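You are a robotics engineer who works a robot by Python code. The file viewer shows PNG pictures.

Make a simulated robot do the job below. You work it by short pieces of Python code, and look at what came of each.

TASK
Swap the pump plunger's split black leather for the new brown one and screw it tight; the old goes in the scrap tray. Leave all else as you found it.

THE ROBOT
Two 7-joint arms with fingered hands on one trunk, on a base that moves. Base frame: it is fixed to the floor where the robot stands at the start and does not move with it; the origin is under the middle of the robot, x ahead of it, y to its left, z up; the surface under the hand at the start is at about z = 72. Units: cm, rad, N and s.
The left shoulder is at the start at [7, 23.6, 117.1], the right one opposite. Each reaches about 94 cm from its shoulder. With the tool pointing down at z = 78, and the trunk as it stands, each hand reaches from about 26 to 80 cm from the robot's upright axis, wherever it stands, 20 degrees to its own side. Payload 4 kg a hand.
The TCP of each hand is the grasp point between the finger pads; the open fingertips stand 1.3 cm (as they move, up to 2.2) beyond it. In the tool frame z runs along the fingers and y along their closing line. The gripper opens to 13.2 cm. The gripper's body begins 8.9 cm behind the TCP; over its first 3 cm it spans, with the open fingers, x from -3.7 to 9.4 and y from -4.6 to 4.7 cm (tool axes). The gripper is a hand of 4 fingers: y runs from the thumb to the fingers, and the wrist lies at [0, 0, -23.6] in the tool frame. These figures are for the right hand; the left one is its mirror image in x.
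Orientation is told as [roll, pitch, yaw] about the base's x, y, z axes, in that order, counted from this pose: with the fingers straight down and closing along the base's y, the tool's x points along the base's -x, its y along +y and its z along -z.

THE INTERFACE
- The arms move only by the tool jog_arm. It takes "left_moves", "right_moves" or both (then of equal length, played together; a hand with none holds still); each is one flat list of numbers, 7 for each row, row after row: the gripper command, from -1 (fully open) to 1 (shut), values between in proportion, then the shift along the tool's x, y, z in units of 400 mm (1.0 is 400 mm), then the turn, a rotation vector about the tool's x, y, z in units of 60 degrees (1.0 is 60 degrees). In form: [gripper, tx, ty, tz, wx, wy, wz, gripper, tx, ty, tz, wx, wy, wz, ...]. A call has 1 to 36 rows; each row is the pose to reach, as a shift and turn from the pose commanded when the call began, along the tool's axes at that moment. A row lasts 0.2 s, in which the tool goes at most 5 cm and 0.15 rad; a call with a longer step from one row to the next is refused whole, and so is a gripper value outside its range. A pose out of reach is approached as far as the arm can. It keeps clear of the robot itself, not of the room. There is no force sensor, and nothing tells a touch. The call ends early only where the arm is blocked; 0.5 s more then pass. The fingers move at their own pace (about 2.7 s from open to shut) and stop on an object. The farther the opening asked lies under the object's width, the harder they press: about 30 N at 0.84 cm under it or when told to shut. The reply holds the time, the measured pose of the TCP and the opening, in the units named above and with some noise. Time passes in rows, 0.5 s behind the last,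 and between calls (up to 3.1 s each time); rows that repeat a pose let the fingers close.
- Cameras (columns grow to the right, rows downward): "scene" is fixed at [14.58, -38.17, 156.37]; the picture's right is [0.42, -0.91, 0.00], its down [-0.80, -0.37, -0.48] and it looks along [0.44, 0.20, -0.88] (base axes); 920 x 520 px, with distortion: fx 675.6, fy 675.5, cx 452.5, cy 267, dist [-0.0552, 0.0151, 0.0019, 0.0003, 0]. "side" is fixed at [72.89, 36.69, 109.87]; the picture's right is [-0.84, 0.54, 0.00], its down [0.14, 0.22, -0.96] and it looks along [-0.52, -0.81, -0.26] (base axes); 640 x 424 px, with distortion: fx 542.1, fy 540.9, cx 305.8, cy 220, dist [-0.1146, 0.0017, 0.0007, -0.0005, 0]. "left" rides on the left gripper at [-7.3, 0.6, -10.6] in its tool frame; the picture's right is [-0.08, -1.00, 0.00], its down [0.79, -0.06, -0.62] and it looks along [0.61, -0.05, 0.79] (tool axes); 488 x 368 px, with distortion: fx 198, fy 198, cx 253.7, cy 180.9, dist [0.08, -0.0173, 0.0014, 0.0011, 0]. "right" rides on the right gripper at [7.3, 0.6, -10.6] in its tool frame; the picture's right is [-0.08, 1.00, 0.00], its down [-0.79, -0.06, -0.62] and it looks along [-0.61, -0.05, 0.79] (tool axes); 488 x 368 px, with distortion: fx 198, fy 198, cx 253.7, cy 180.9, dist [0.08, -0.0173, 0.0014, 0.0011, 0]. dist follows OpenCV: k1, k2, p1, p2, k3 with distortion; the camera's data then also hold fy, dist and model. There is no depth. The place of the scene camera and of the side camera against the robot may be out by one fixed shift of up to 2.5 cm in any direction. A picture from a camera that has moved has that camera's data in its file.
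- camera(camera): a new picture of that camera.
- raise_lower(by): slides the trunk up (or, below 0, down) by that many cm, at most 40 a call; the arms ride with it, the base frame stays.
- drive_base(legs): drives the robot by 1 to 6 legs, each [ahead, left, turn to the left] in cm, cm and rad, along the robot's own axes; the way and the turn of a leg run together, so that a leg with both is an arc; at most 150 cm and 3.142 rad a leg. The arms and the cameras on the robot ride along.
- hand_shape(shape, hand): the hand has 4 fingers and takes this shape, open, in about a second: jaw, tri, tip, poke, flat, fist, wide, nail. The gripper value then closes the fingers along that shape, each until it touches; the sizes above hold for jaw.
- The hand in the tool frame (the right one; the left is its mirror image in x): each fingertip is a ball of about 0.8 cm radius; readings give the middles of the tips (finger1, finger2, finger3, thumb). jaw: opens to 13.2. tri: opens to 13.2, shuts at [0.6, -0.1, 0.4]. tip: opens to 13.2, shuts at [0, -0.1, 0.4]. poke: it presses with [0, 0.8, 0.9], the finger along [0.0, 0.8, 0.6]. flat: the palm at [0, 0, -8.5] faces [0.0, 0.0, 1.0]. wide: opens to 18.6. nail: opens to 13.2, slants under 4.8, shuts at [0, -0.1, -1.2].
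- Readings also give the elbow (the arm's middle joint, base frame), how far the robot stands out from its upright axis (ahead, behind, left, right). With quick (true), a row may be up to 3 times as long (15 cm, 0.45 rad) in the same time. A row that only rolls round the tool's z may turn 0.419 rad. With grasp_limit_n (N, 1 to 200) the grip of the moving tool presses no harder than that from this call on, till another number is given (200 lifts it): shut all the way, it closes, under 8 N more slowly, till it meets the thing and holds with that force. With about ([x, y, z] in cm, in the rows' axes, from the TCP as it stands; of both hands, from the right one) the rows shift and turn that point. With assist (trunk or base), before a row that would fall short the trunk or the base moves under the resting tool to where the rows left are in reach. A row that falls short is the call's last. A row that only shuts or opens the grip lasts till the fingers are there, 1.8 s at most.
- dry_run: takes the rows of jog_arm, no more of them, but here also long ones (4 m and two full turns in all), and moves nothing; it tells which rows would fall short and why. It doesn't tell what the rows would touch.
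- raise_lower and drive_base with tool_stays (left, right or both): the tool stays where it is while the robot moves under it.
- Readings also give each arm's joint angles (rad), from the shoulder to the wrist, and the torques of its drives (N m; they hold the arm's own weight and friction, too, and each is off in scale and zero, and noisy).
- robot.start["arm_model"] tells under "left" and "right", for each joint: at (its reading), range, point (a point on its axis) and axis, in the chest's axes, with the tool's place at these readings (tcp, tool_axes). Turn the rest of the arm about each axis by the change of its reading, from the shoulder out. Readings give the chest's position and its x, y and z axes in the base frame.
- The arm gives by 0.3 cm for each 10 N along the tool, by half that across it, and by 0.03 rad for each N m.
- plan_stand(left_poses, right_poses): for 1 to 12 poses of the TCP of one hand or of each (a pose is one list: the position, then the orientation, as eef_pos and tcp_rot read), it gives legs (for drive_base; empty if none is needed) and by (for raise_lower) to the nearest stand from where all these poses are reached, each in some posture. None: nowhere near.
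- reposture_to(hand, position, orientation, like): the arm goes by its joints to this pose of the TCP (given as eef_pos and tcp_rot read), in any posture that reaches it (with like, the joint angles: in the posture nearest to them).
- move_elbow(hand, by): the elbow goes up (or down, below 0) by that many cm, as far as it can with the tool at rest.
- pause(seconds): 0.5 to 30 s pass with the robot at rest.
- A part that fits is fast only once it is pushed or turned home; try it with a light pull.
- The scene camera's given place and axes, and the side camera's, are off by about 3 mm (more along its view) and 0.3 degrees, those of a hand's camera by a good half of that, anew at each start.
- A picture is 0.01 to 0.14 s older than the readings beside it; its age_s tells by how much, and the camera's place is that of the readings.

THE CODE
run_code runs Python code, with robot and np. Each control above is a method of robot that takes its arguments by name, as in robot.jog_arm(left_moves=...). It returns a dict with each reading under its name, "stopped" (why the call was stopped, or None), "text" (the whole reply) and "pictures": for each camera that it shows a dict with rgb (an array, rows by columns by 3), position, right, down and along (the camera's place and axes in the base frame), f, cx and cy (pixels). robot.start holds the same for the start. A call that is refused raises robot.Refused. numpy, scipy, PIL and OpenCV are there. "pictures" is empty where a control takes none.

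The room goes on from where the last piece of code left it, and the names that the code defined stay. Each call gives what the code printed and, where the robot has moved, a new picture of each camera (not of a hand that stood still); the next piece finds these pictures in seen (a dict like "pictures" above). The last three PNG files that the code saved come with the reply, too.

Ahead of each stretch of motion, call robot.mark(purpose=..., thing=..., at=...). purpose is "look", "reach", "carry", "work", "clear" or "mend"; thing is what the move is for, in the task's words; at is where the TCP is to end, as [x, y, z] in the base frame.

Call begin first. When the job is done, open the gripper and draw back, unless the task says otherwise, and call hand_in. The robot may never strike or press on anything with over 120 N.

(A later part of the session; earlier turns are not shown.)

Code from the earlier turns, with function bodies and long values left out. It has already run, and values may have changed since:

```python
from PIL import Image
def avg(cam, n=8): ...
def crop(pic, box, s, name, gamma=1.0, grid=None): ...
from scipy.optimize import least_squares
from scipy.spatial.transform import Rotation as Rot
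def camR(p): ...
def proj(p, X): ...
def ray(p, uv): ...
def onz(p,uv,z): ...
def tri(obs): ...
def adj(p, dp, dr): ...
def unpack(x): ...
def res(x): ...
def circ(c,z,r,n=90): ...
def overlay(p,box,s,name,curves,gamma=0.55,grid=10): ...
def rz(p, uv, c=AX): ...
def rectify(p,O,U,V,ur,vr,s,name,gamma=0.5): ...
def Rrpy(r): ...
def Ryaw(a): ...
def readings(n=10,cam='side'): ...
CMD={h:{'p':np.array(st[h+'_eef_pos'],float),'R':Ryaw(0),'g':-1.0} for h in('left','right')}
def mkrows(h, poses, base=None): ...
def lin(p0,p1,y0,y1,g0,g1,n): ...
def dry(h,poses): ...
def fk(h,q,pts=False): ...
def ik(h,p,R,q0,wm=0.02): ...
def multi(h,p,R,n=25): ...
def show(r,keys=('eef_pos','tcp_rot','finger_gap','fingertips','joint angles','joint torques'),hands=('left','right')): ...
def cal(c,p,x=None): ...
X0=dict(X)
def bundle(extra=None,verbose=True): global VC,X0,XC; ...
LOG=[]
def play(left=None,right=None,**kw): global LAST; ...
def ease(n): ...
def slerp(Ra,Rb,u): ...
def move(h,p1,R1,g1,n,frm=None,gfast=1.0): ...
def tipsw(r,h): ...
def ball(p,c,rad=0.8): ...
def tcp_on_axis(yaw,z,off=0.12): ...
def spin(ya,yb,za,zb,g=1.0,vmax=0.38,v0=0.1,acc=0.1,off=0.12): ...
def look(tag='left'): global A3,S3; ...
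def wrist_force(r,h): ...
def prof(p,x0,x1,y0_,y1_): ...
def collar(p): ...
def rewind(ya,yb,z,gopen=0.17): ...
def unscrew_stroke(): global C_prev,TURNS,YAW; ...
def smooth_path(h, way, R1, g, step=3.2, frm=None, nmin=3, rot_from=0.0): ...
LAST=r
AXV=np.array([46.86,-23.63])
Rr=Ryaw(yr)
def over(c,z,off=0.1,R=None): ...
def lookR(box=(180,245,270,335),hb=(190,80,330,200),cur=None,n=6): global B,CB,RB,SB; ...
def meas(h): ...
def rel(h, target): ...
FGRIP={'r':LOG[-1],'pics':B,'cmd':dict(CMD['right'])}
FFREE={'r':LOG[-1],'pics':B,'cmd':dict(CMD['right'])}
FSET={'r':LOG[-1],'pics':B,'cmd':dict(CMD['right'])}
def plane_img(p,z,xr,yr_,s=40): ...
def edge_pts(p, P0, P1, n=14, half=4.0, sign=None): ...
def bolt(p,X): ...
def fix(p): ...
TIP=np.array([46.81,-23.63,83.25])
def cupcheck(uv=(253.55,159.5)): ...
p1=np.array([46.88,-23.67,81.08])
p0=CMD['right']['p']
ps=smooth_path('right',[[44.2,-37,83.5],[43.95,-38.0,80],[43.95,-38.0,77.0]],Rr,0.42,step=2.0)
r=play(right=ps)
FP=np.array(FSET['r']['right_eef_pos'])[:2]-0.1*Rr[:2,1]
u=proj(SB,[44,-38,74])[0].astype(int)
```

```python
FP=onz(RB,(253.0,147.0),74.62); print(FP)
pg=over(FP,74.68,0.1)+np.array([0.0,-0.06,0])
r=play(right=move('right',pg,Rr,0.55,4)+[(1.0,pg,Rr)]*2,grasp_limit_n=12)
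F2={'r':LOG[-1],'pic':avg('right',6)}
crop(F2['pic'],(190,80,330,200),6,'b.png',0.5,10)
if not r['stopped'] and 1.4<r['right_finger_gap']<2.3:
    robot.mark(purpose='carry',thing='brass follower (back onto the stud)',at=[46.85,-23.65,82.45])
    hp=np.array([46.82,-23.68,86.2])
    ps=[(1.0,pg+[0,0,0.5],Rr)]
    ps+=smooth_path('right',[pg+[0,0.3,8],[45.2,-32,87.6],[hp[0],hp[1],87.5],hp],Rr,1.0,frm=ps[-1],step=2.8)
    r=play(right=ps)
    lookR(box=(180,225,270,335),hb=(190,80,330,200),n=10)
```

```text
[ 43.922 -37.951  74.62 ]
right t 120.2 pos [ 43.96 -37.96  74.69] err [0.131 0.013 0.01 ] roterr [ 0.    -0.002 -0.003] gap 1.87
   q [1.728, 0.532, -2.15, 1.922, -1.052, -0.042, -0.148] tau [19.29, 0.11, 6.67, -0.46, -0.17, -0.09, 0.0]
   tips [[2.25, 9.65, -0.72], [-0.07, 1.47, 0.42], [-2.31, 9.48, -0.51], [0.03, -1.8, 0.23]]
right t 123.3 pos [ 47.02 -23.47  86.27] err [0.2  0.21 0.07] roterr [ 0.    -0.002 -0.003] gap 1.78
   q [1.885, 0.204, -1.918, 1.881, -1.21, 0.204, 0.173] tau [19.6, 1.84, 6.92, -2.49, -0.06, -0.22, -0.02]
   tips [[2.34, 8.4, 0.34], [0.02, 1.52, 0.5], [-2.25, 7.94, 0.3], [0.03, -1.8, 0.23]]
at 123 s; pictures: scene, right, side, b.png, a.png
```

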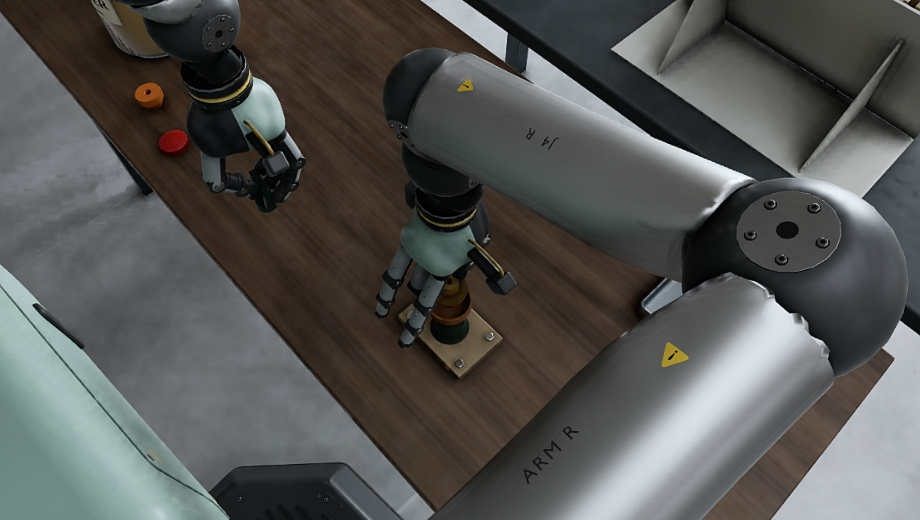

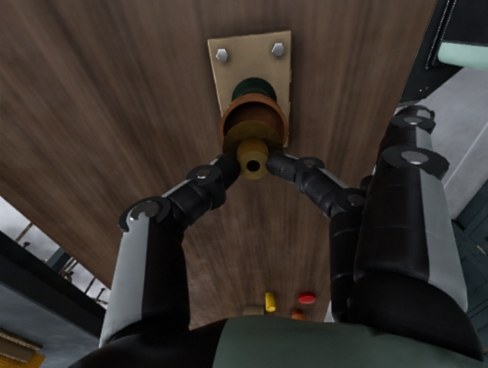

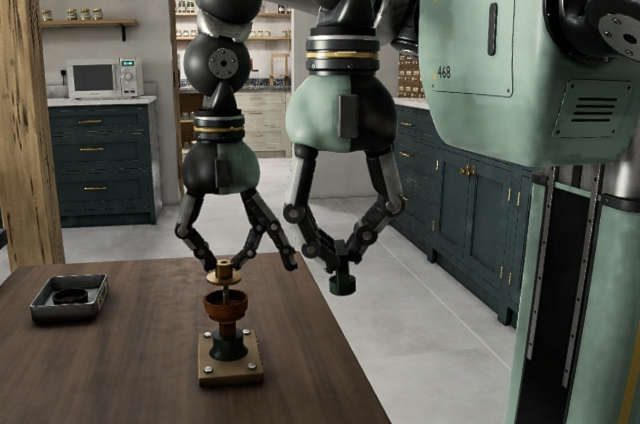

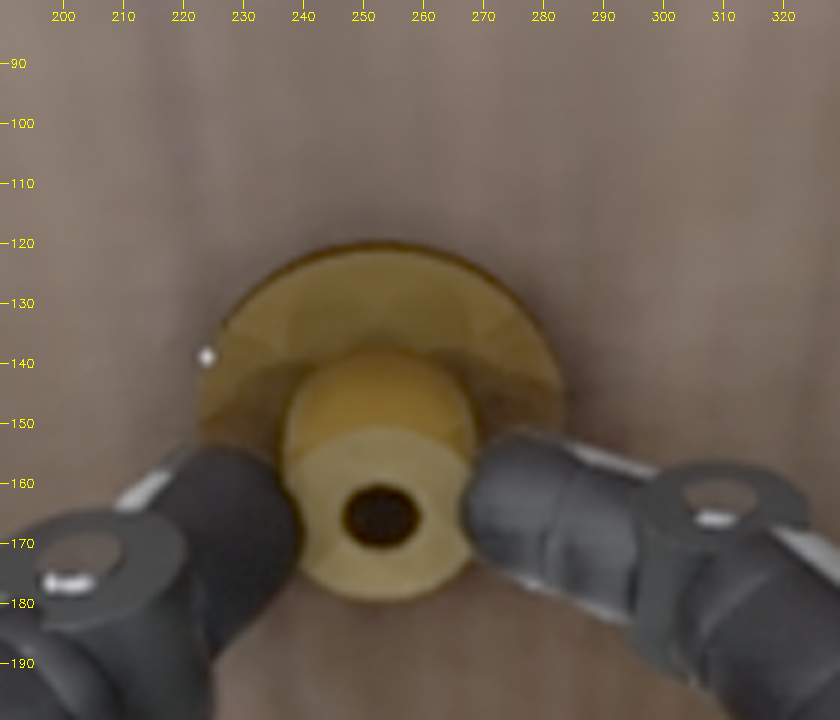

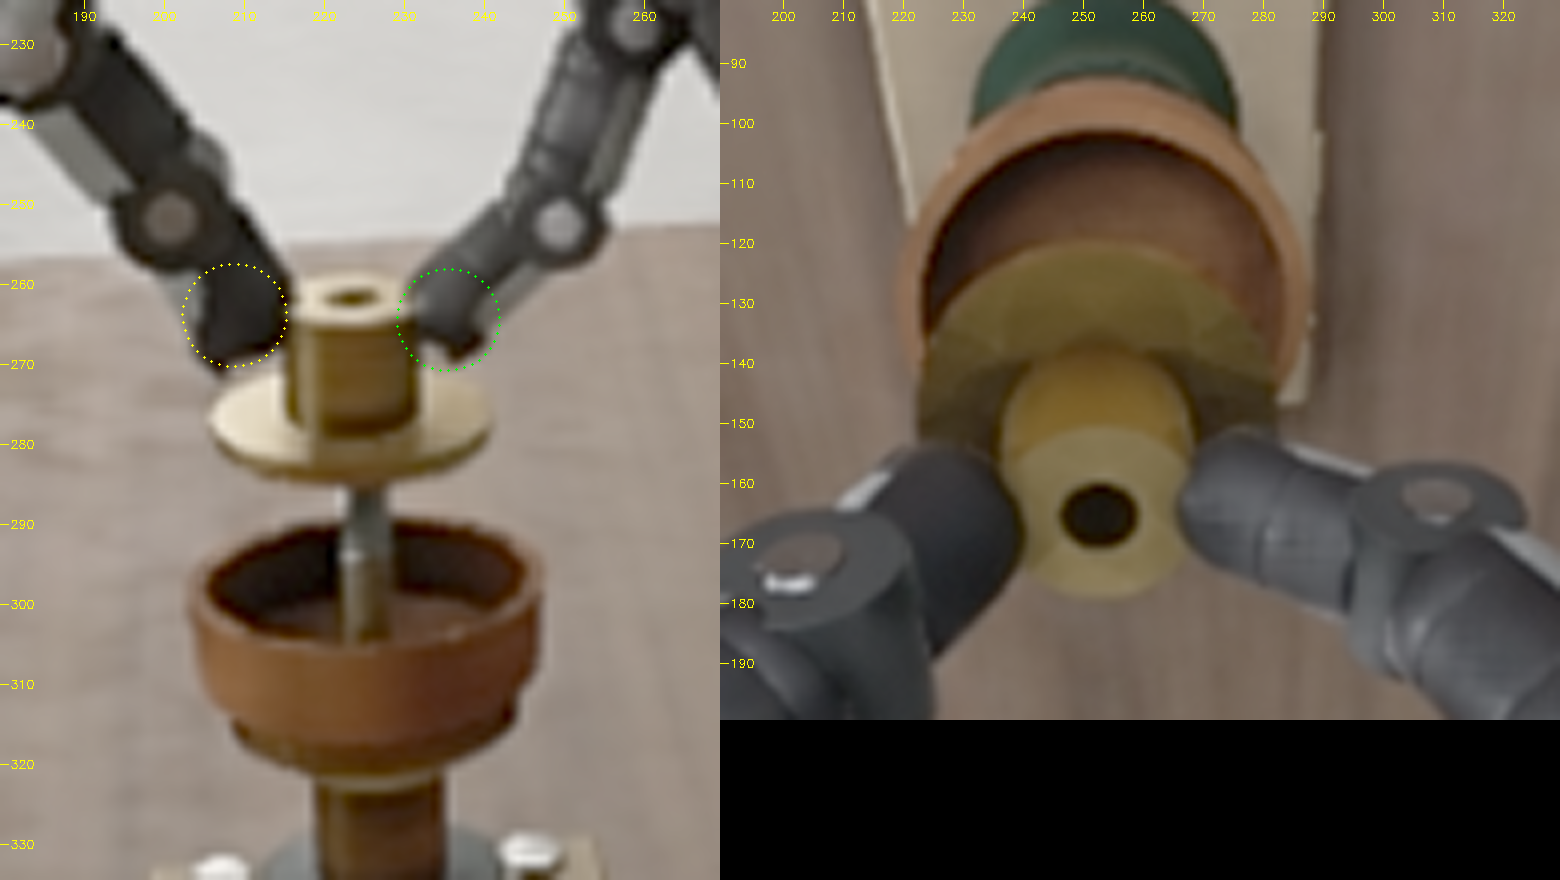

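```python
def darkc(p,uv,R=8):
    g=p['rgb'].astype(float).mean(2); x0,y0=int(round(uv[0])),int(round(uv[1])); w=g[y0-R:y0+R+1,x0-R:x0+R+1]
    yy,xx=np.mgrid[-R:R+1,-R:R+1]; msk=xx**2+yy**2<=R*R; lo,hi=w[msk].min(),np.percentile(w[msk],80)
    m=np.clip(((hi-w)/(hi-lo)-0.3)/0.4,0,1)*msk; return np.array([x0+(m*xx).sum()/m.sum(),y0+(m*yy).sum()/m.sum()])
def folcheck(uvs):
    q,e=fix(B['right']); a=darkc(B['right'],(253,165.5),9)
    Xh=tri([(q,a),(SB,uvs)]); print('hand px',a,'bore top',Xh,'TCP',meas('right'),'resid',proj(SB,Xh)[0]-uvs)
    return Xh,q
q,e=fix(FFREE['pics']['right']); a=darkc(FFREE['pics']['right'],(253.7,167),9); print('FFREE',a,tri([(q,a),(SB,(224.5,252.3))]),FFREE['r']['right_eef_pos'])
q,e=fix(FGRIP['pics']['right']); print('FGRIP',tri([(q,(253.9,167.2)),(SB,(225.2,288.6))]))
Xh,q=folcheck(darkc(B['side'],(223.3,261.7),3))
Image.fromarray(np.hstack([overlay(SB,(195,245,255,305),12,None,[circ(Xh,Xh[2],1.05,40),circ(Xh,Xh[2]-2.0,2.2,60),circ(TIP,TIP[2],0.3,20)],0.5),overlay(q,(208,105,298,195),8,None,[circ(Xh,Xh[2],1.05,40),circ(Xh,Xh[2]-2.0,2.2,60)],0.5)])).save('a.png')
```

```text
FFREE [253.753 167.347] [ 46.739 -23.599  87.391] [46.77, -23.68, 87.4]
FGRIP [ 46.858 -23.647  82.501]
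hand px [252.724 165.497] bore top [ 46.952 -23.534  86.171] TCP [ 47.02 -23.47  86.27] resid [0.076 0.024]
at 123 s; pictures: a.png
```

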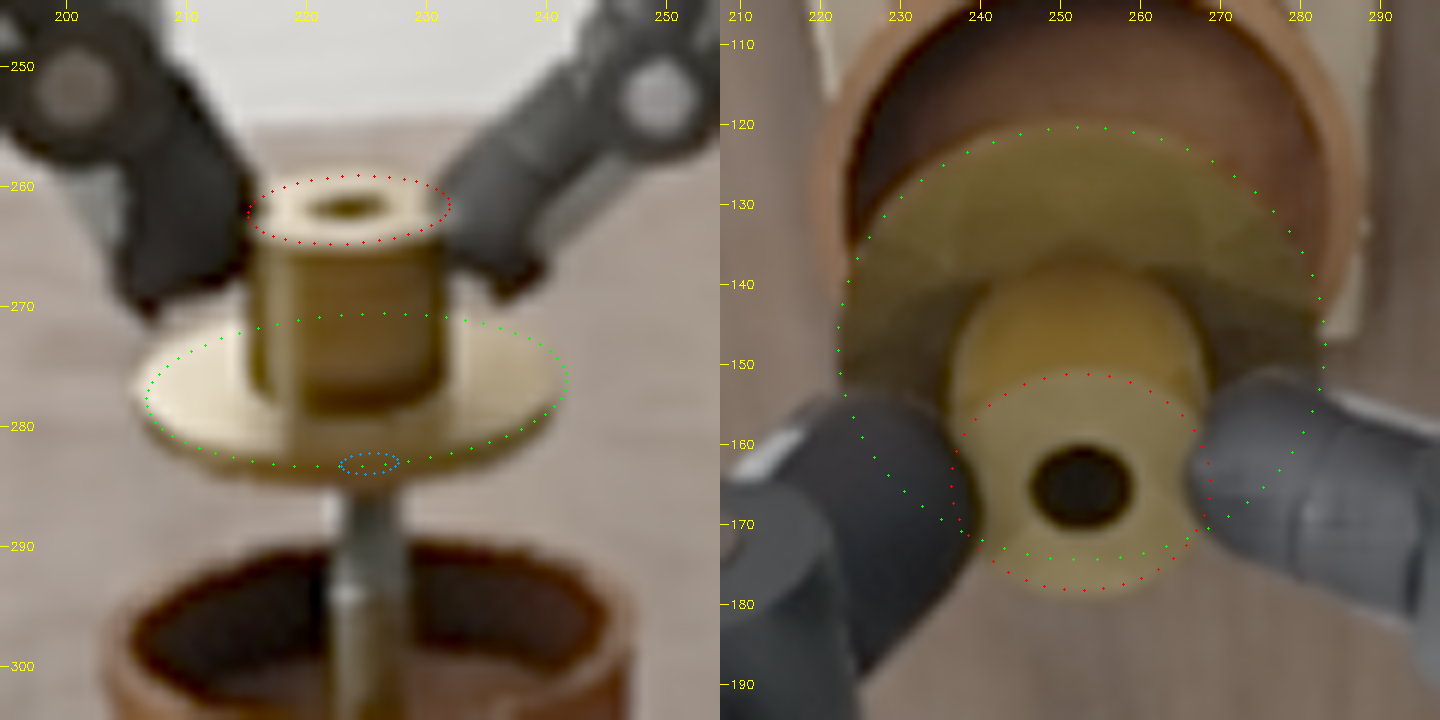

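```python
p1=CMD['right']['p']+np.array([-0.08,0.0,-0.5])
r=play(right=move('right',p1,Rr,1.0,3))
lookR(box=(190,245,260,325),hb=(200,100,310,200),n=10)
Xh,q=folcheck(darkc(B['side'],(224.2,265.5),3))
```

```text
right t 124.4 pos [ 46.81 -23.6   85.7 ] err [0.07 0.08 0.  ] roterr [ 0.    -0.002 -0.003] gap 1.78
   q [1.874, 0.208, -1.923, 1.887, -1.206, 0.19, 0.175] tau [19.3, 1.54, 7.02, -2.27, -0.05, -0.12, -0.02]
   tips [[2.34, 8.4, 0.34], [0.02, 1.52, 0.5], [-2.25, 7.94, 0.3], [0.03, -1.8, 0.23]]
hand px [252.723 165.498] bore top [ 46.781 -23.602  85.561] TCP [ 46.81 -23.6   85.7 ] resid [0.223 0.023]
at 124 s; pictures: scene, right, side, a.png
```

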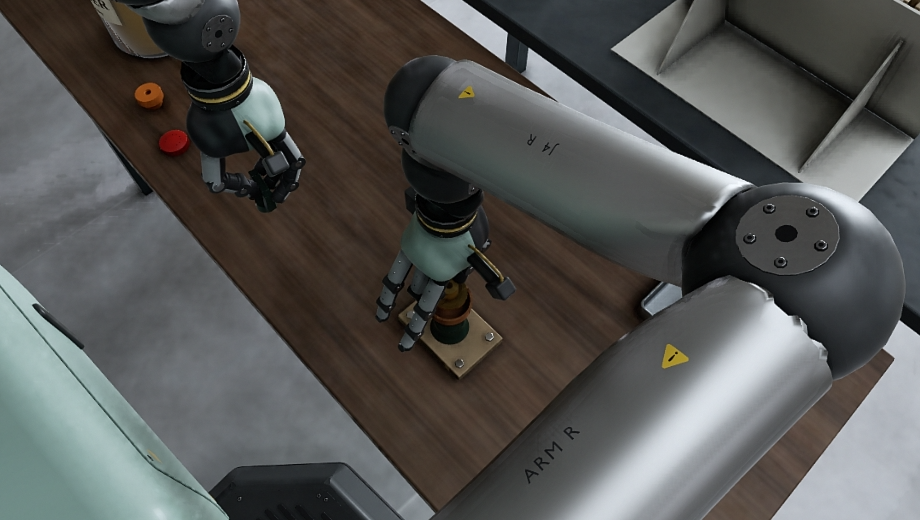

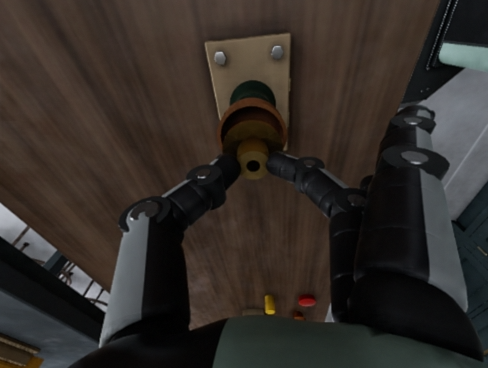

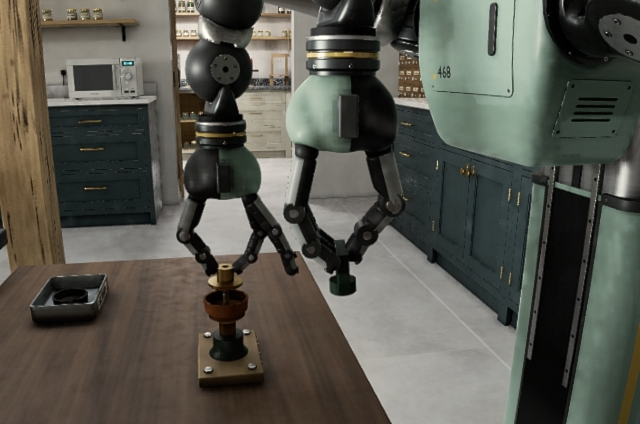

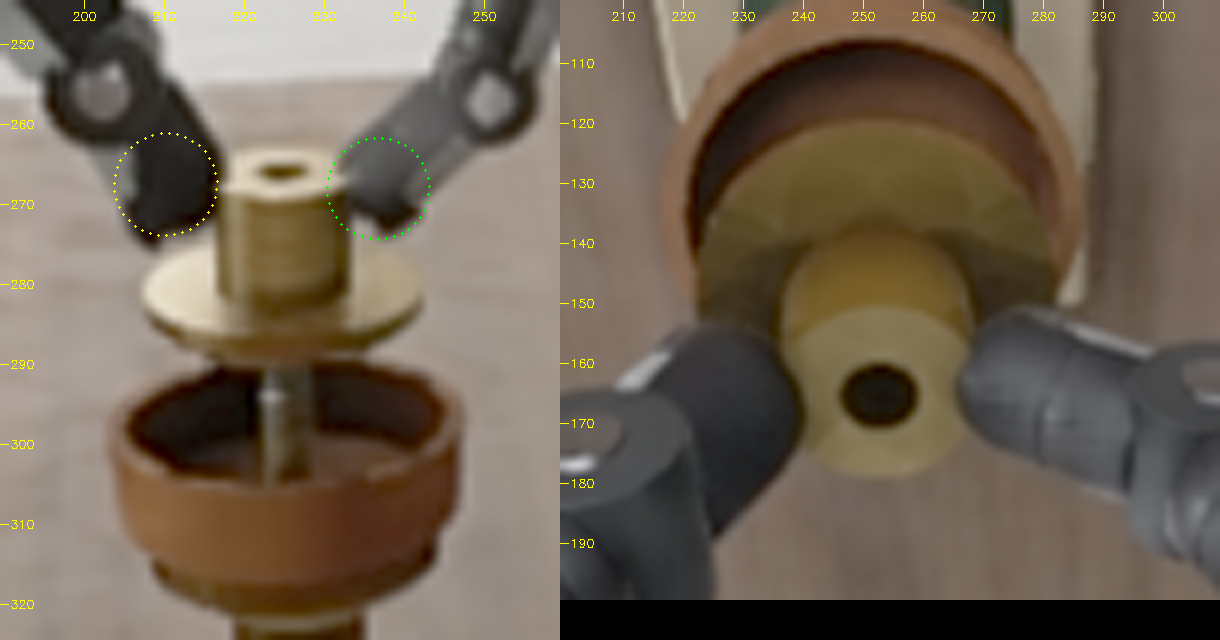

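```python
p1=CMD['right']['p']+np.array([0.07,0.04,-0.9])
r=play(right=move('right',p1,Rr,1.0,4))
pr=avg('right',4); a=darkc(pr,(253,165.5),9); print(a)
if np.abs(a-[252.7,165.5]).max()<0.8 and meas('right')[2]-p1[2]<0.18:
    p1=np.array([46.86,-23.62,82.5])
    r=play(right=move('right',p1,Rr,1.0,6))
lookR(box=(180,245,270,335),hb=(190,90,330,210),cur=[circ(AXV,82.48,1.05,40)]); print(wrist_force(r,'right')[0])
```

```text
right t 125.5 pos [ 46.82 -23.66  84.7 ] err [ 0.01 -0.02 -0.1 ] roterr [ 0.    -0.002 -0.003] gap 1.78
   q [1.857, 0.208, -1.936, 1.881, -1.196, 0.171, 0.169] tau [19.43, 1.63, 6.92, -2.31, -0.2, -0.21, -0.01]
   tips [[2.34, 8.4, 0.34], [0.02, 1.52, 0.5], [-2.25, 7.94, 0.3], [0.03, -1.8, 0.23]]
[252.748 165.488]
right t 127.0 pos [ 46.85 -23.56  82.58] err [-0.01  0.06  0.08] roterr [ 0.001 -0.003 -0.003] gap 1.78
   q [1.817, 0.195, -1.958, 1.864, -1.176, 0.131, 0.162] tau [18.96, 1.44, 6.37, -1.78, 0.02, -0.18, -0.02]
   tips [[2.34, 8.48, 0.07], [0.02, 1.52, 0.5], [-2.25, 7.94, 0.3], [0.03, -1.8, 0.23]]
[-0.757  0.109]
at 127 s; pictures: scene, right, side, a.png
```

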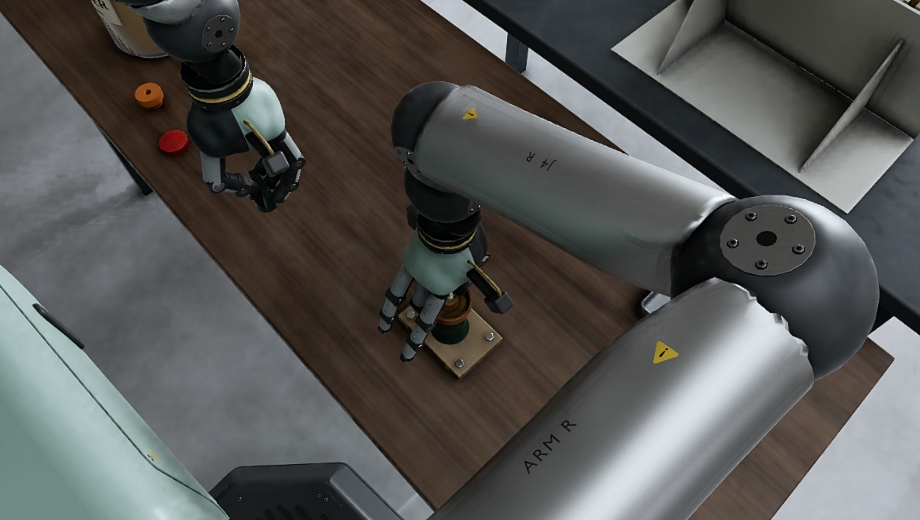

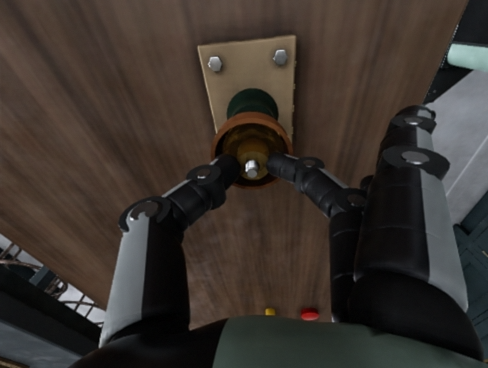

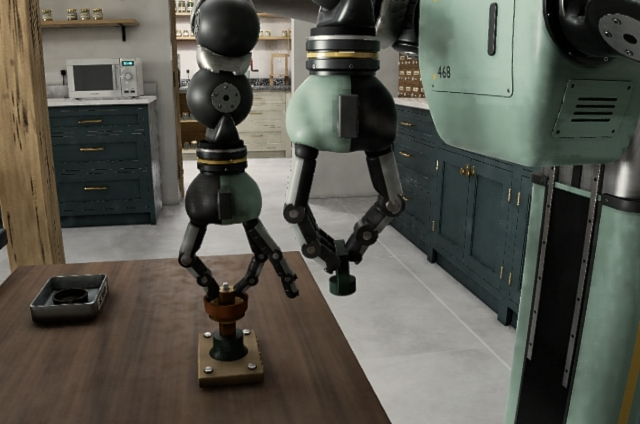

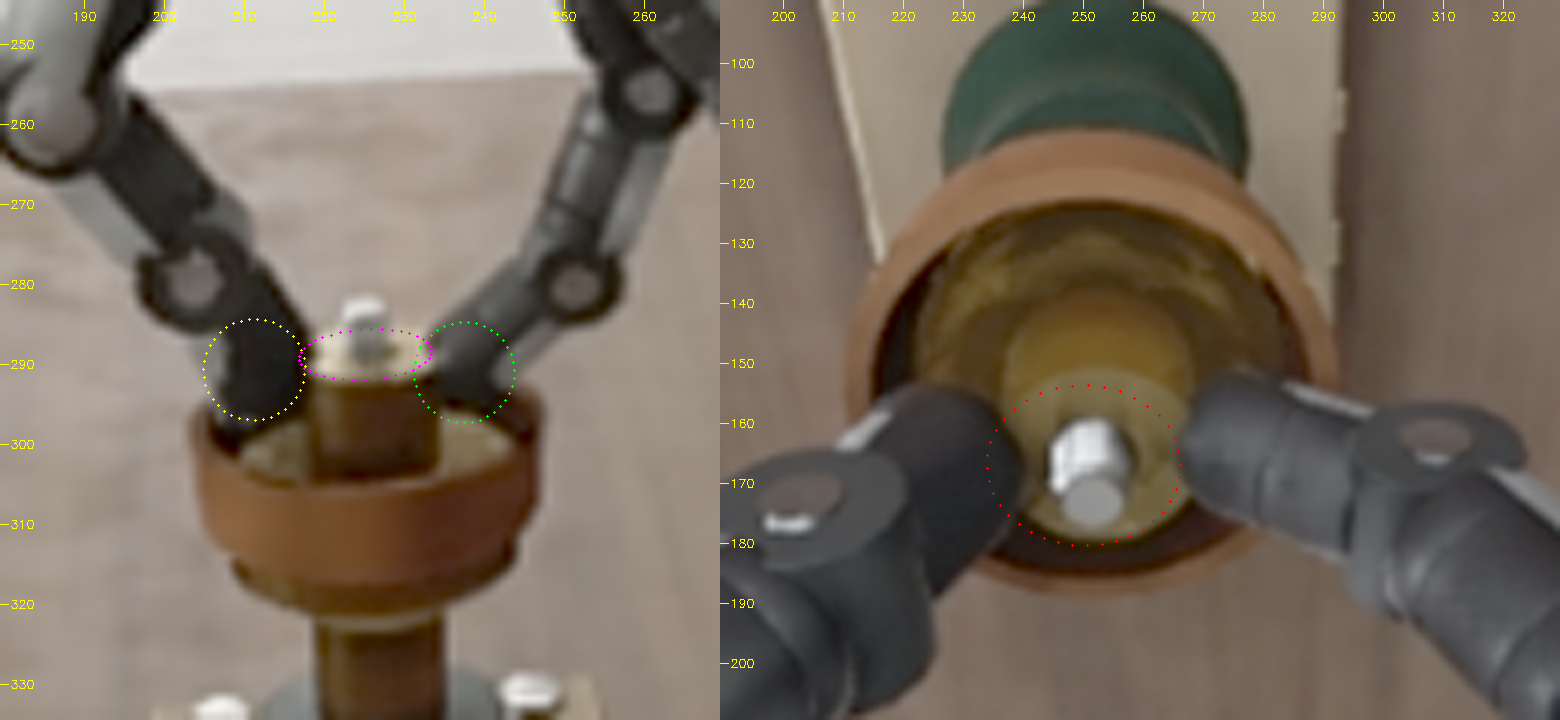

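```python
N0={c_:avg(c_,12) for c_ in ['scene','side','left']}
print(LAST['left_eef_pos'],LAST['left_tcp_rot'],LAST['left_fingertips'],N0['left']['position'])
def nutmodel(p,R):
    c1=circ([0,0],0,1.18,40); c2=circ([0,0],0.95,1.18,40)
    def seg(a,b,n=12): return np.linspace(a,b,n)
    top=np.vstack([seg([-2.15,s_*0.5,4.14],[2.15,s_*0.5,4.14],25) for s_ in(-1,1)]+[seg([s_*2.15,-0.5,4.14],[s_*2.15,0.5,4.14],8) for s_ in(-1,1)])
    up=np.vstack([seg([a*2.15,b*0.5,4.14],[a*2.15,b*0.5,1.75]) for a in(-1,1) for b in(-1,1)]+[seg([s_*2.15,-0.5,1.75],[s_*2.15,0.5,1.75],8) for s_ in(-1,1)])
    return [np.array(p)+m@R.T for m in(c1,c2,top,up)]
Rl=Rrpy(LAST['left_tcp_rot']); pl_=np.array(LAST['left_eef_pos'])
FLIP=np.diag([-1.,1,-1])
def nut_in(t,w,pl_=pl_,Rl=Rl):
    # t: the middle of the wing's top in the tool frame, w: tilt in the tool frame
    Rn_=Rl@Rot.from_rotvec(w).as_matrix()@FLIP
    return pl_+Rl@np.array(t)-Rn_@np.array([0,0,4.14]),Rn_
def nutshow(N,mod,name='a.png'):
    ims=[]
    for c_,hw,sc in(('side',36,9),('scene',36,9),('left',46,7)):
        q=N[c_] if N[c_].get('fixed') else cal(c_,N[c_]); u=proj(q,np.vstack(mod).mean(0))[0].astype(int)
        ims.append(overlay(q,(u[0]-hw*3//4,u[1]-hw,u[0]+hw*3//4,u[1]+hw),sc,None,mod,0.42)[:640])
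    Image.fromarray(np.hstack(ims)).save(name)
nutshow(N0,nutmodel(*nut_in([0,-0.08,-0.15],[0.08,0,0])))
nutshow(N0,[m[:1] for m in nutmodel(*nut_in([0,-0.08,-0.15],[0.08,0,0]))][:0]+[np.vstack(nutmodel(*nut_in([0,-0.08,-0.15],[0.08,0,0]))).mean(0)[None]],'b.png')
```

```text
[45.65, -0.88, 93.95] [-0.002, -0.007, -2.113] [[-2.29, 0.87, 0.53], [-0.02, 0.86, 0.52], [2.35, 1.04, 0.49], [-0.01, -1.22, 0.29]] [ 42.44  -7.44 104.51]
at 127 s; pictures: a.png, b.png
```

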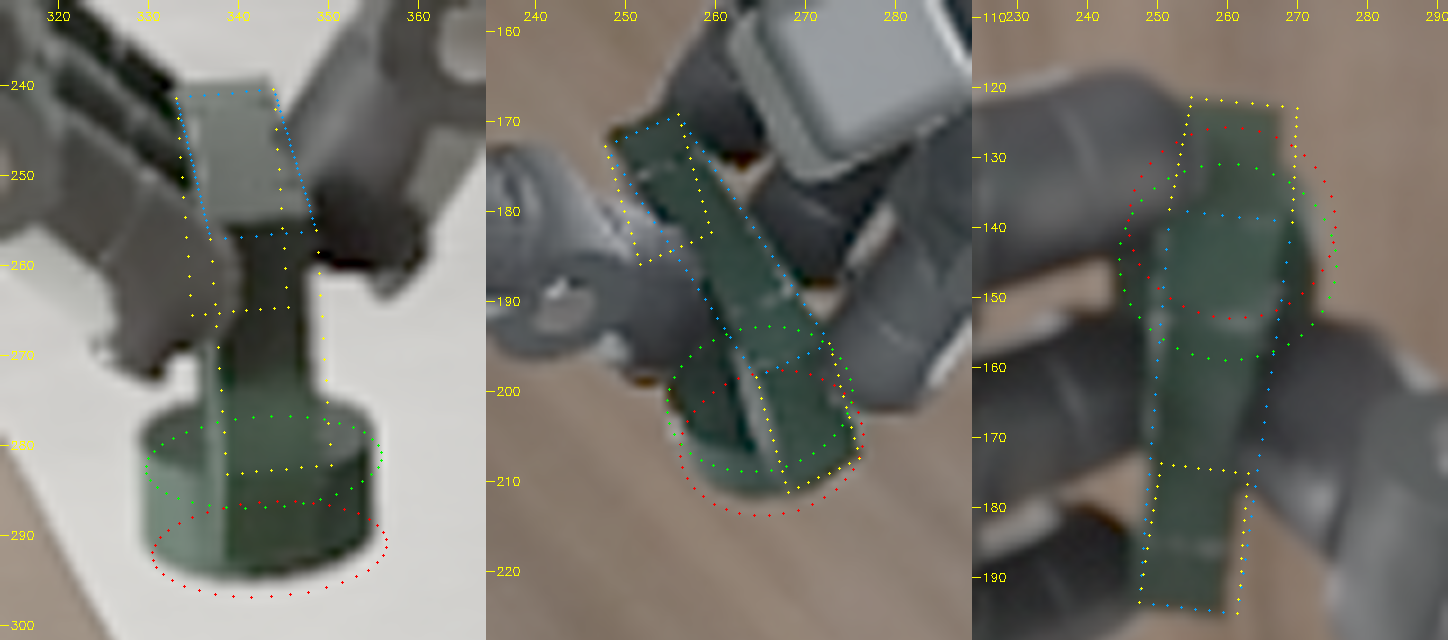

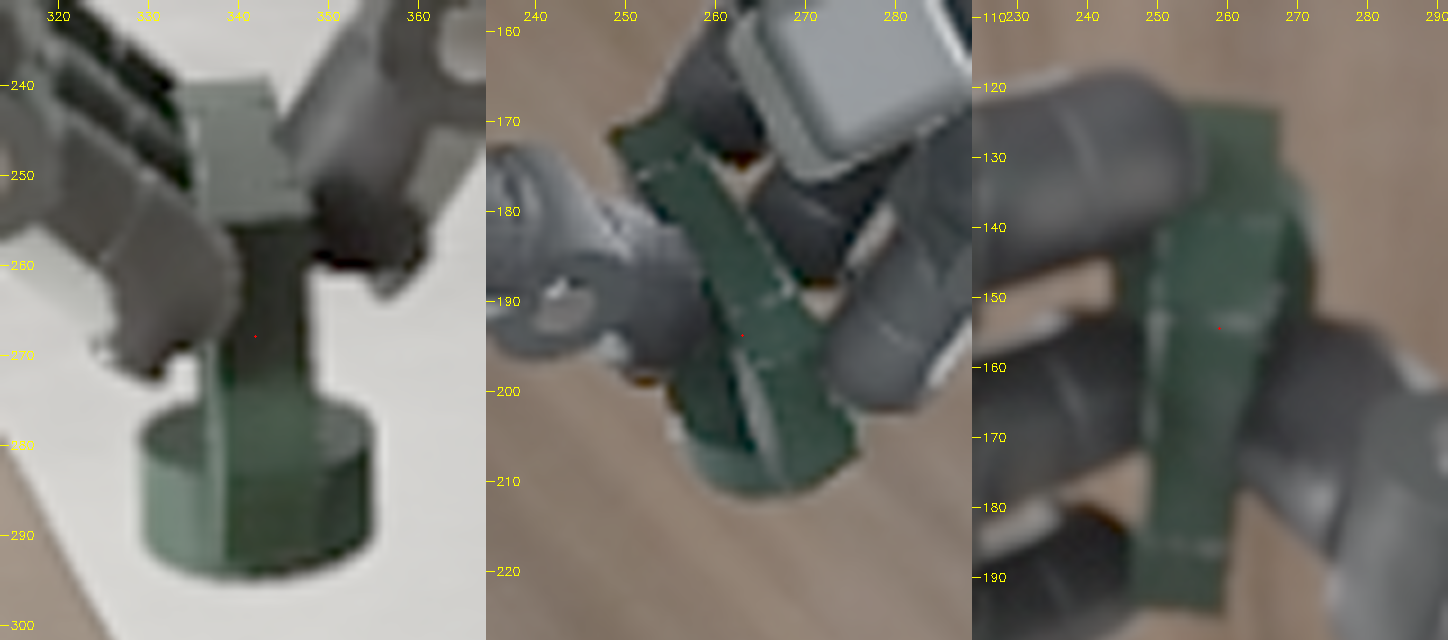

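```python
TILT=0.05; NB=np.array([0,-0.05,-0.28])+Rot.from_rotvec([TILT,0,0]).as_matrix()@np.array([0,0,4.14])
def nutpose(bottom,yaw,tilt=TILT):
    R=Ryaw(yaw)@Rot.from_rotvec([-tilt,0,0]).as_matrix(); return np.array(bottom)-R@NB,R
YS=np.radians(234)
pL,RL=nutpose([46.90,-23.63,83.85],YS)
RPARK=np.array([42.,-50.,92.])
robot.mark(purpose='clear',thing='brass follower',at=RPARK.tolist())
p0=CMD['right']['p']
ps=[(0.58,p0,Rr),(0.58,p0+[0,0,0.6],Rr),(0.5,p0+[0,0,2.0],Rr)]
ps+=smooth_path('right',[p0+[0,0,5.5],RPARK],Rr,-1.0,frm=ps[-1])
lp=smooth_path('left',[[46.8,-20,92.0],pL+[0,0,2.5],pL],RL,1.0,step=2.6)
hold=[(1.0,CMD['left']['p'],CMD['left']['R'])]*7
L=hold+lp; print(len(ps),len(L))
Rr_=ps+[ps[-1]]*(len(L)-len(ps))
print([round(float(np.linalg.norm((a[1]-b[1])[:2])),1) for a,b in zip(L,Rr_)])
rr=robot.dry_run(left_moves=mkrows('left',L),right_moves=mkrows('right',Rr_)); print(rr['text'])
```

```text
16 21
[22.6, 22.6, 22.6, 22.6, 23.1, 24.9, 27.4, 29.3, 30.9, 32.2, 33.2, 33.8, 34.1, 33.9, 33.3, 32.1, 30.0, 28.3, 27.1, 26.8, 26.8]
every row is in reach
left fingertips at the last pose, as now bent (base frame): [[46.3, -26.1, 87.4], [47.6, -24.2, 87.4], [49.0, -22.4, 87.4], [45.9, -23.0, 87.5]]
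right fingertips at the last pose, as now bent (base frame): [[33.3, -48.9, 91.9], [40.6, -49.5, 91.5], [35.6, -44.9, 91.7], [43.7, -50.7, 91.7]]
at 127 s; pictures: scene, side
```

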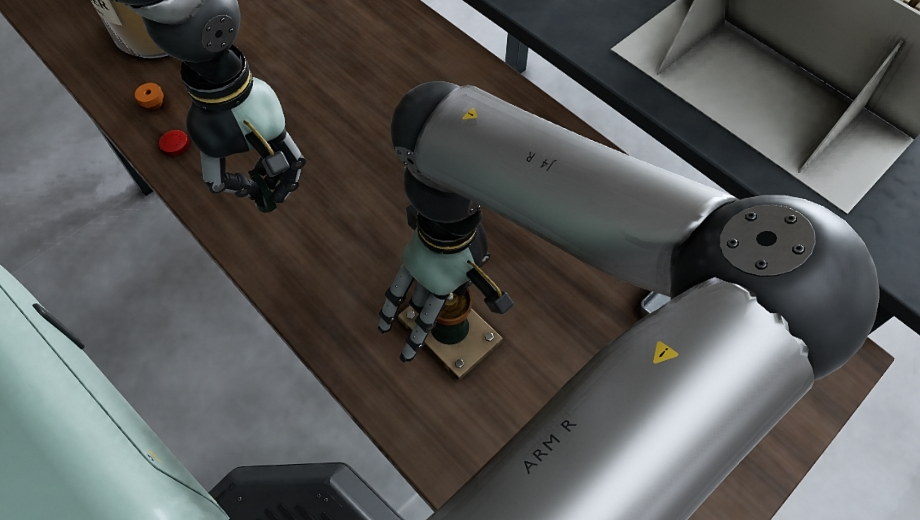

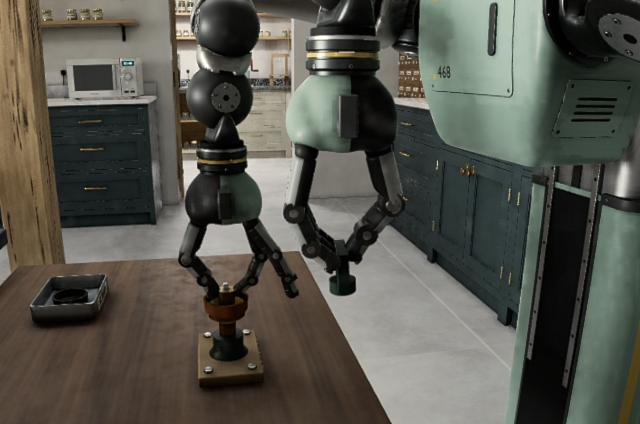

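```python
r=play(right=[(0.58,p0,Rr),(0.58,p0+[0,0,0.6],Rr),(0.5,p0+[0,0,2.0],Rr),(0.3,p0+[0,-0.2,3.6],Rr),(0.15,p0+[-0.1,-0.7,4.6],Rr)])
robot.mark(purpose='carry',thing='wing nut (back onto the stud)',at=pL.round(2).tolist())
ps=smooth_path('right',[RPARK],Rr,-1.0)
L=[(1.0,CMD['left']['p'],CMD['left']['R'])]*2+lp
r=play(left=L,right=ps)
def lookN(name='a.png',t=(0,-0.05,-0.28),w=(TILT,0,0),n=12):
    global N,mod
    N={c_:avg(c_,n) for c_ in ['scene','side','left']}
    Rl=Rrpy(LAST['left_tcp_rot']); pl_=meas('left')
    b,Rn_=nut_in(t,w,pl_,Rl); print('nut bottom by readings',b,'axis',Rn_[:,2])
    mod=nutmodel(b,Rn_); nutshow(N,mod,name); nutshow(N,[np.vstack(mod).mean(0)[None]],'b.png')
lookN()
```

```text
right t 129.3 pos [ 46.74 -24.21  87.16] err [-0.02  0.11  0.06] roterr [ 0.001 -0.004 -0.   ] gap 5.3
   q [1.899, 0.23, -1.913, 1.902, -1.216, 0.211, 0.169] tau [18.85, 1.45, 6.65, -2.54, -0.19, -0.04, -0.03]
   tips [[2.3, 10.2, -1.18], [-0.04, 3.54, 0.47], [-2.32, 9.89, -0.88], [-0.06, -3.52, 0.36]]
left t 133.6 pos [ 47.11 -23.56  87.89] err [0.158 0.108 0.177] roterr [-0.001 -0.002  0.   ] gap 0.57
   q [1.969, 0.157, -1.955, 1.908, -1.134, 0.213, 2.981] tau [19.62, 1.4, 8.92, -3.13, 0.02, -0.12, 0.01]
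   tips [[-2.29, 0.87, 0.53], [-0.02, 0.86, 0.52], [2.35, 1.04, 0.49], [-0.01, -1.22, 0.29]]
right t 133.6 pos [ 41.96 -50.19  91.79] err [-0.04 -0.19 -0.21] roterr [ 0.003 -0.004 -0.   ] gap 13.19
   q [2.171, 0.852, -2.173, 2.007, -1.286, 0.288, -0.407] tau [17.06, -2.96, 6.84, -2.51, -0.22, -0.23, 0.05]
   tips [[2.3, 10.2, -1.18], [0.01, 7.43, 0.56], [-2.23, 10.22, -1.29], [-0.07, -7.55, 0.45]]
nut bottom by readings [ 47.065 -23.527  84.027] axis [-0.002  0.001  1.   ]
at 134 s; pictures: scene, right, left, side, a.png, b.png
```

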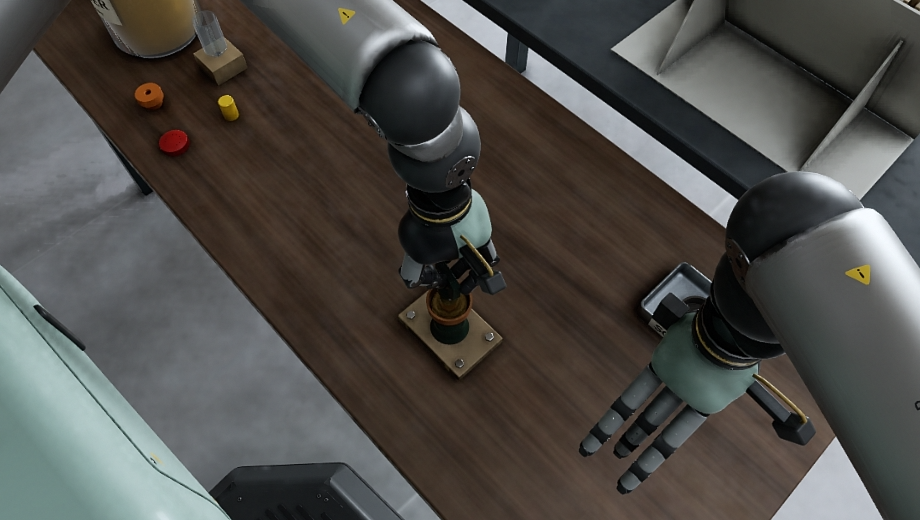

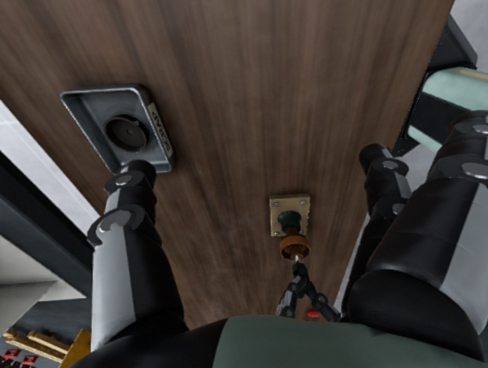

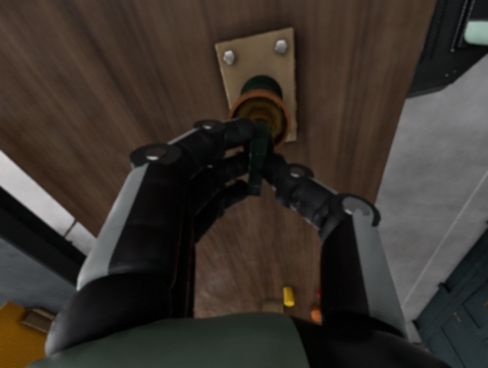

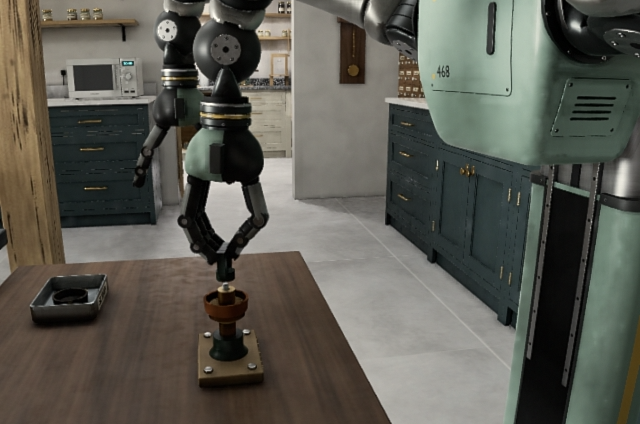

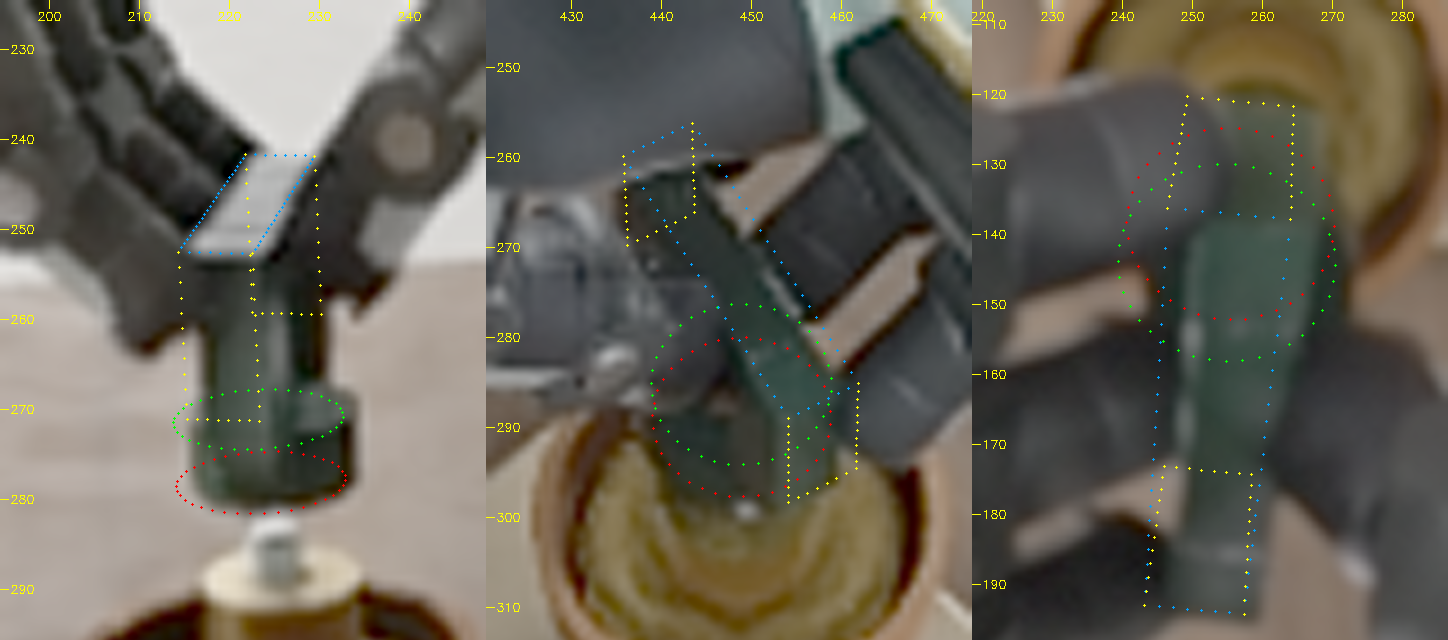

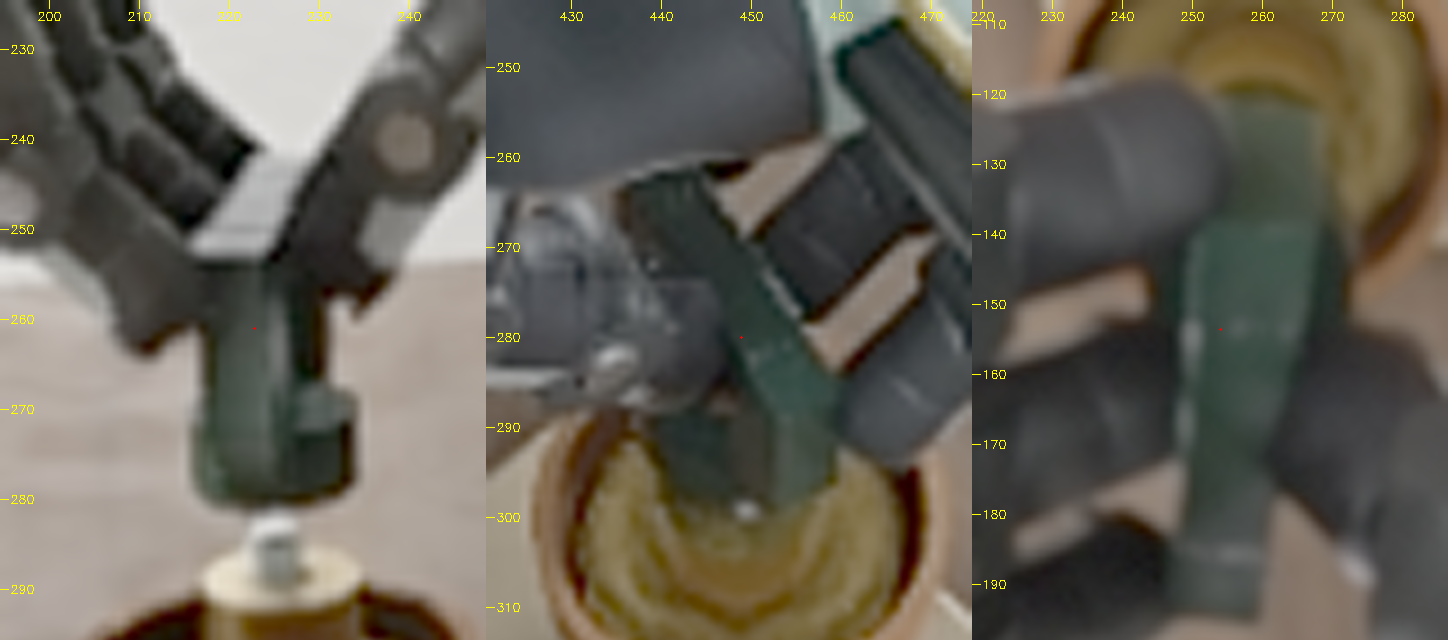

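```python
def fixL(p):
    q=cal('left',p); ob=[bolt(q,X0[n]) for n in 'BC']
    def f(x):
        a=adj(q,x[:3],x[3:]); return np.concatenate([(proj(a,[X0['B'],X0['C']])-ob).ravel()/0.15,x[:3]/0.06,x[3:]/0.002])
    x=least_squares(f,np.zeros(6)).x; a=adj(q,x[:3],x[3:]); a['fixed']=True
    return a
NL=fixL(N['left']); NS=cal('side',N['side']); NC=cal('scene',N['scene'])
Rl=Rrpy(LAST['left_tcp_rot']); b0,Rn0=nut_in((0,-0.05,-0.28),(TILT,0,0),meas('left'),Rl)
# nut frame: x = -tool x (for the left hand the camera side is +x here), y = tool y
ob=[(NL,(2.15,0.5,4.14),(250.0,139.0)),(NL,(2.15,-0.5,4.14),(268.0,139.2)),(NL,(-2.15,0.5,4.14),(247.3,194.4)),(NL,(-2.15,-0.5,4.14),(259.8,195.0)),(NL,(2.15,-0.5,1.75),(267.6,122.4)),
    (NS,(0,0,0),(224.9,277.4)),(NS,(-2.15,0.5,4.14),(215.3,253.0)),(NS,(-2.15,-0.5,4.14),(223.6,253.2)),(NS,(2.15,0.5,4.14),(222.7,241.7)),
    (NC,(2.15,0.5,1.75),(459.3,296.0)),(NC,(2.15,0.5,4.14),(459.3,286.0))]
def f(x):
    R=Rot.from_rotvec(x[3:]).as_matrix()@Rn0
    return np.concatenate([proj(p,b0+x[:3]+R@np.array(m))[0]-uv for p,m,uv in ob])
s=least_squares(f,np.zeros(6),loss='soft_l1',f_scale=0.5); Rf=Rot.from_rotvec(s.x[3:]).as_matrix()@Rn0; bf=b0+s.x[:3]
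print(bf,Rf[:,2],np.round(f(s.x),1))
N['left']=NL; nutshow(N,nutmodel(bf,Rf))
# the same fit's reference: nut on its thread in the fourth stroke was coaxial with the stud
print('stud',TIP)
```

```text
[ 46.892 -23.474  84.02 ] [0.008 0.018 1.   ] [ 0.3 -0.9 -0.1  0.6 -1.3 -0.6  0.4  0.1  0.1  0.4  0.1  0.6  0.5 -0.   0.3  0.   0.5 -0.2  1.  -0.7  1.  -0.4]
stud [ 46.81 -23.63  83.25]
at 134 s; pictures: a.png
```

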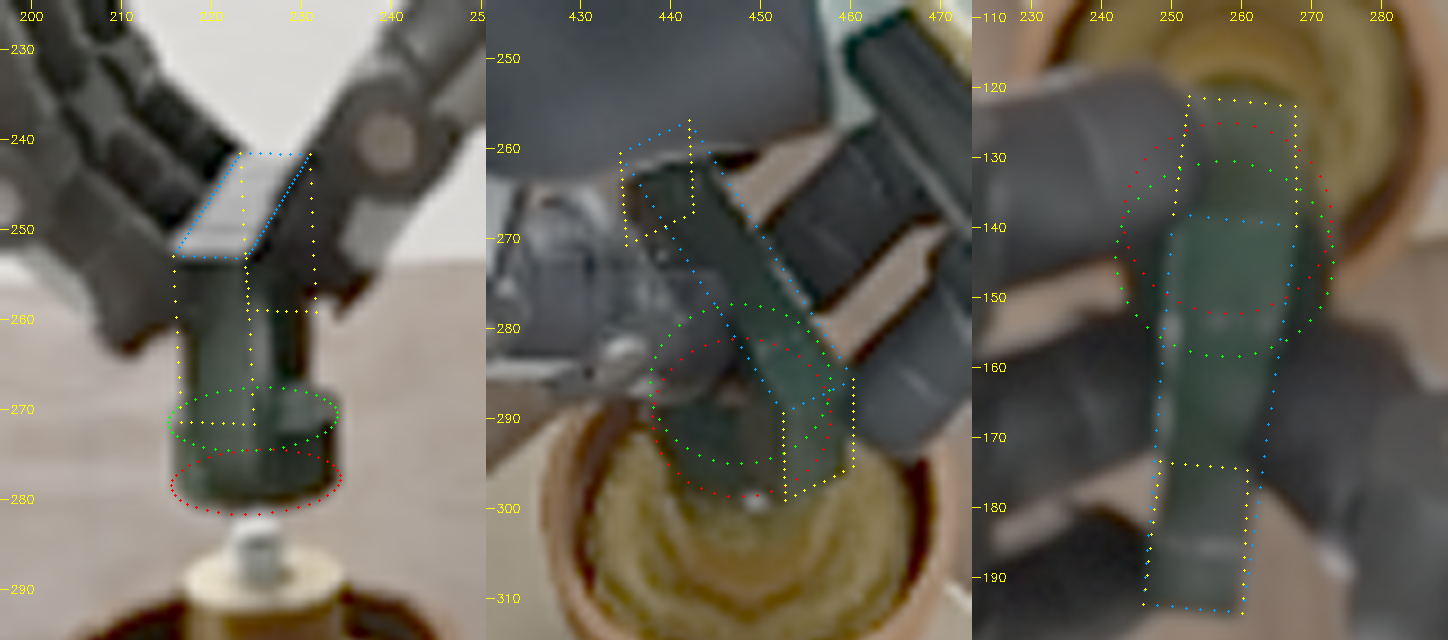

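```python
NREF={'p':NL,'b':bf,'R':Rf}
def nut_from_cam():
    # the nut rides with the hand camera, whose place the bolts give
    q=fixL(N['left']); Ra,Rb_=camR(NREF['p']),camR(q)
    return q,q['position']+Rb_.T@Ra@(NREF['b']-NREF['p']['position']),Rb_.T@Ra@NREF['R']
p1=CMD['left']['p']+np.array([0.0,-0.05,-0.6])
r=play(left=move('left',p1,RL,1.0,3),grasp_limit_n=200)
N={c_:avg(c_,12) for c_ in ['scene','side','left']}
q,b,Rn_=nut_from_cam(); print(b,Rn_[:,2],wrist_force(r,'left')[0]); N['left']=q; nutshow(N,nutmodel(b,Rn_)[:2])
crop(N['side'],(205,260,245,305),16,'b.png',0.5,5)
```

```text
left t 134.8 pos [ 46.86 -23.61  87.17] err [-0.092  0.108  0.057] roterr [-0.001 -0.002 -0.002] gap 0.57
   q [1.963, 0.148, -1.969, 1.908, -1.121, 0.202, 2.988] tau [19.85, 1.33, 8.22, -4.05, -0.02, -0.1, -0.02]
   tips [[-2.29, 0.87, 0.53], [-0.02, 0.86, 0.52], [2.35, 1.04, 0.49], [-0.01, -1.22, 0.29]]
[ 46.738 -23.562  83.372] [0.007 0.014 1.   ] [-0.406  0.137]
at 135 s; pictures: scene, left, side, a.png, b.png
```

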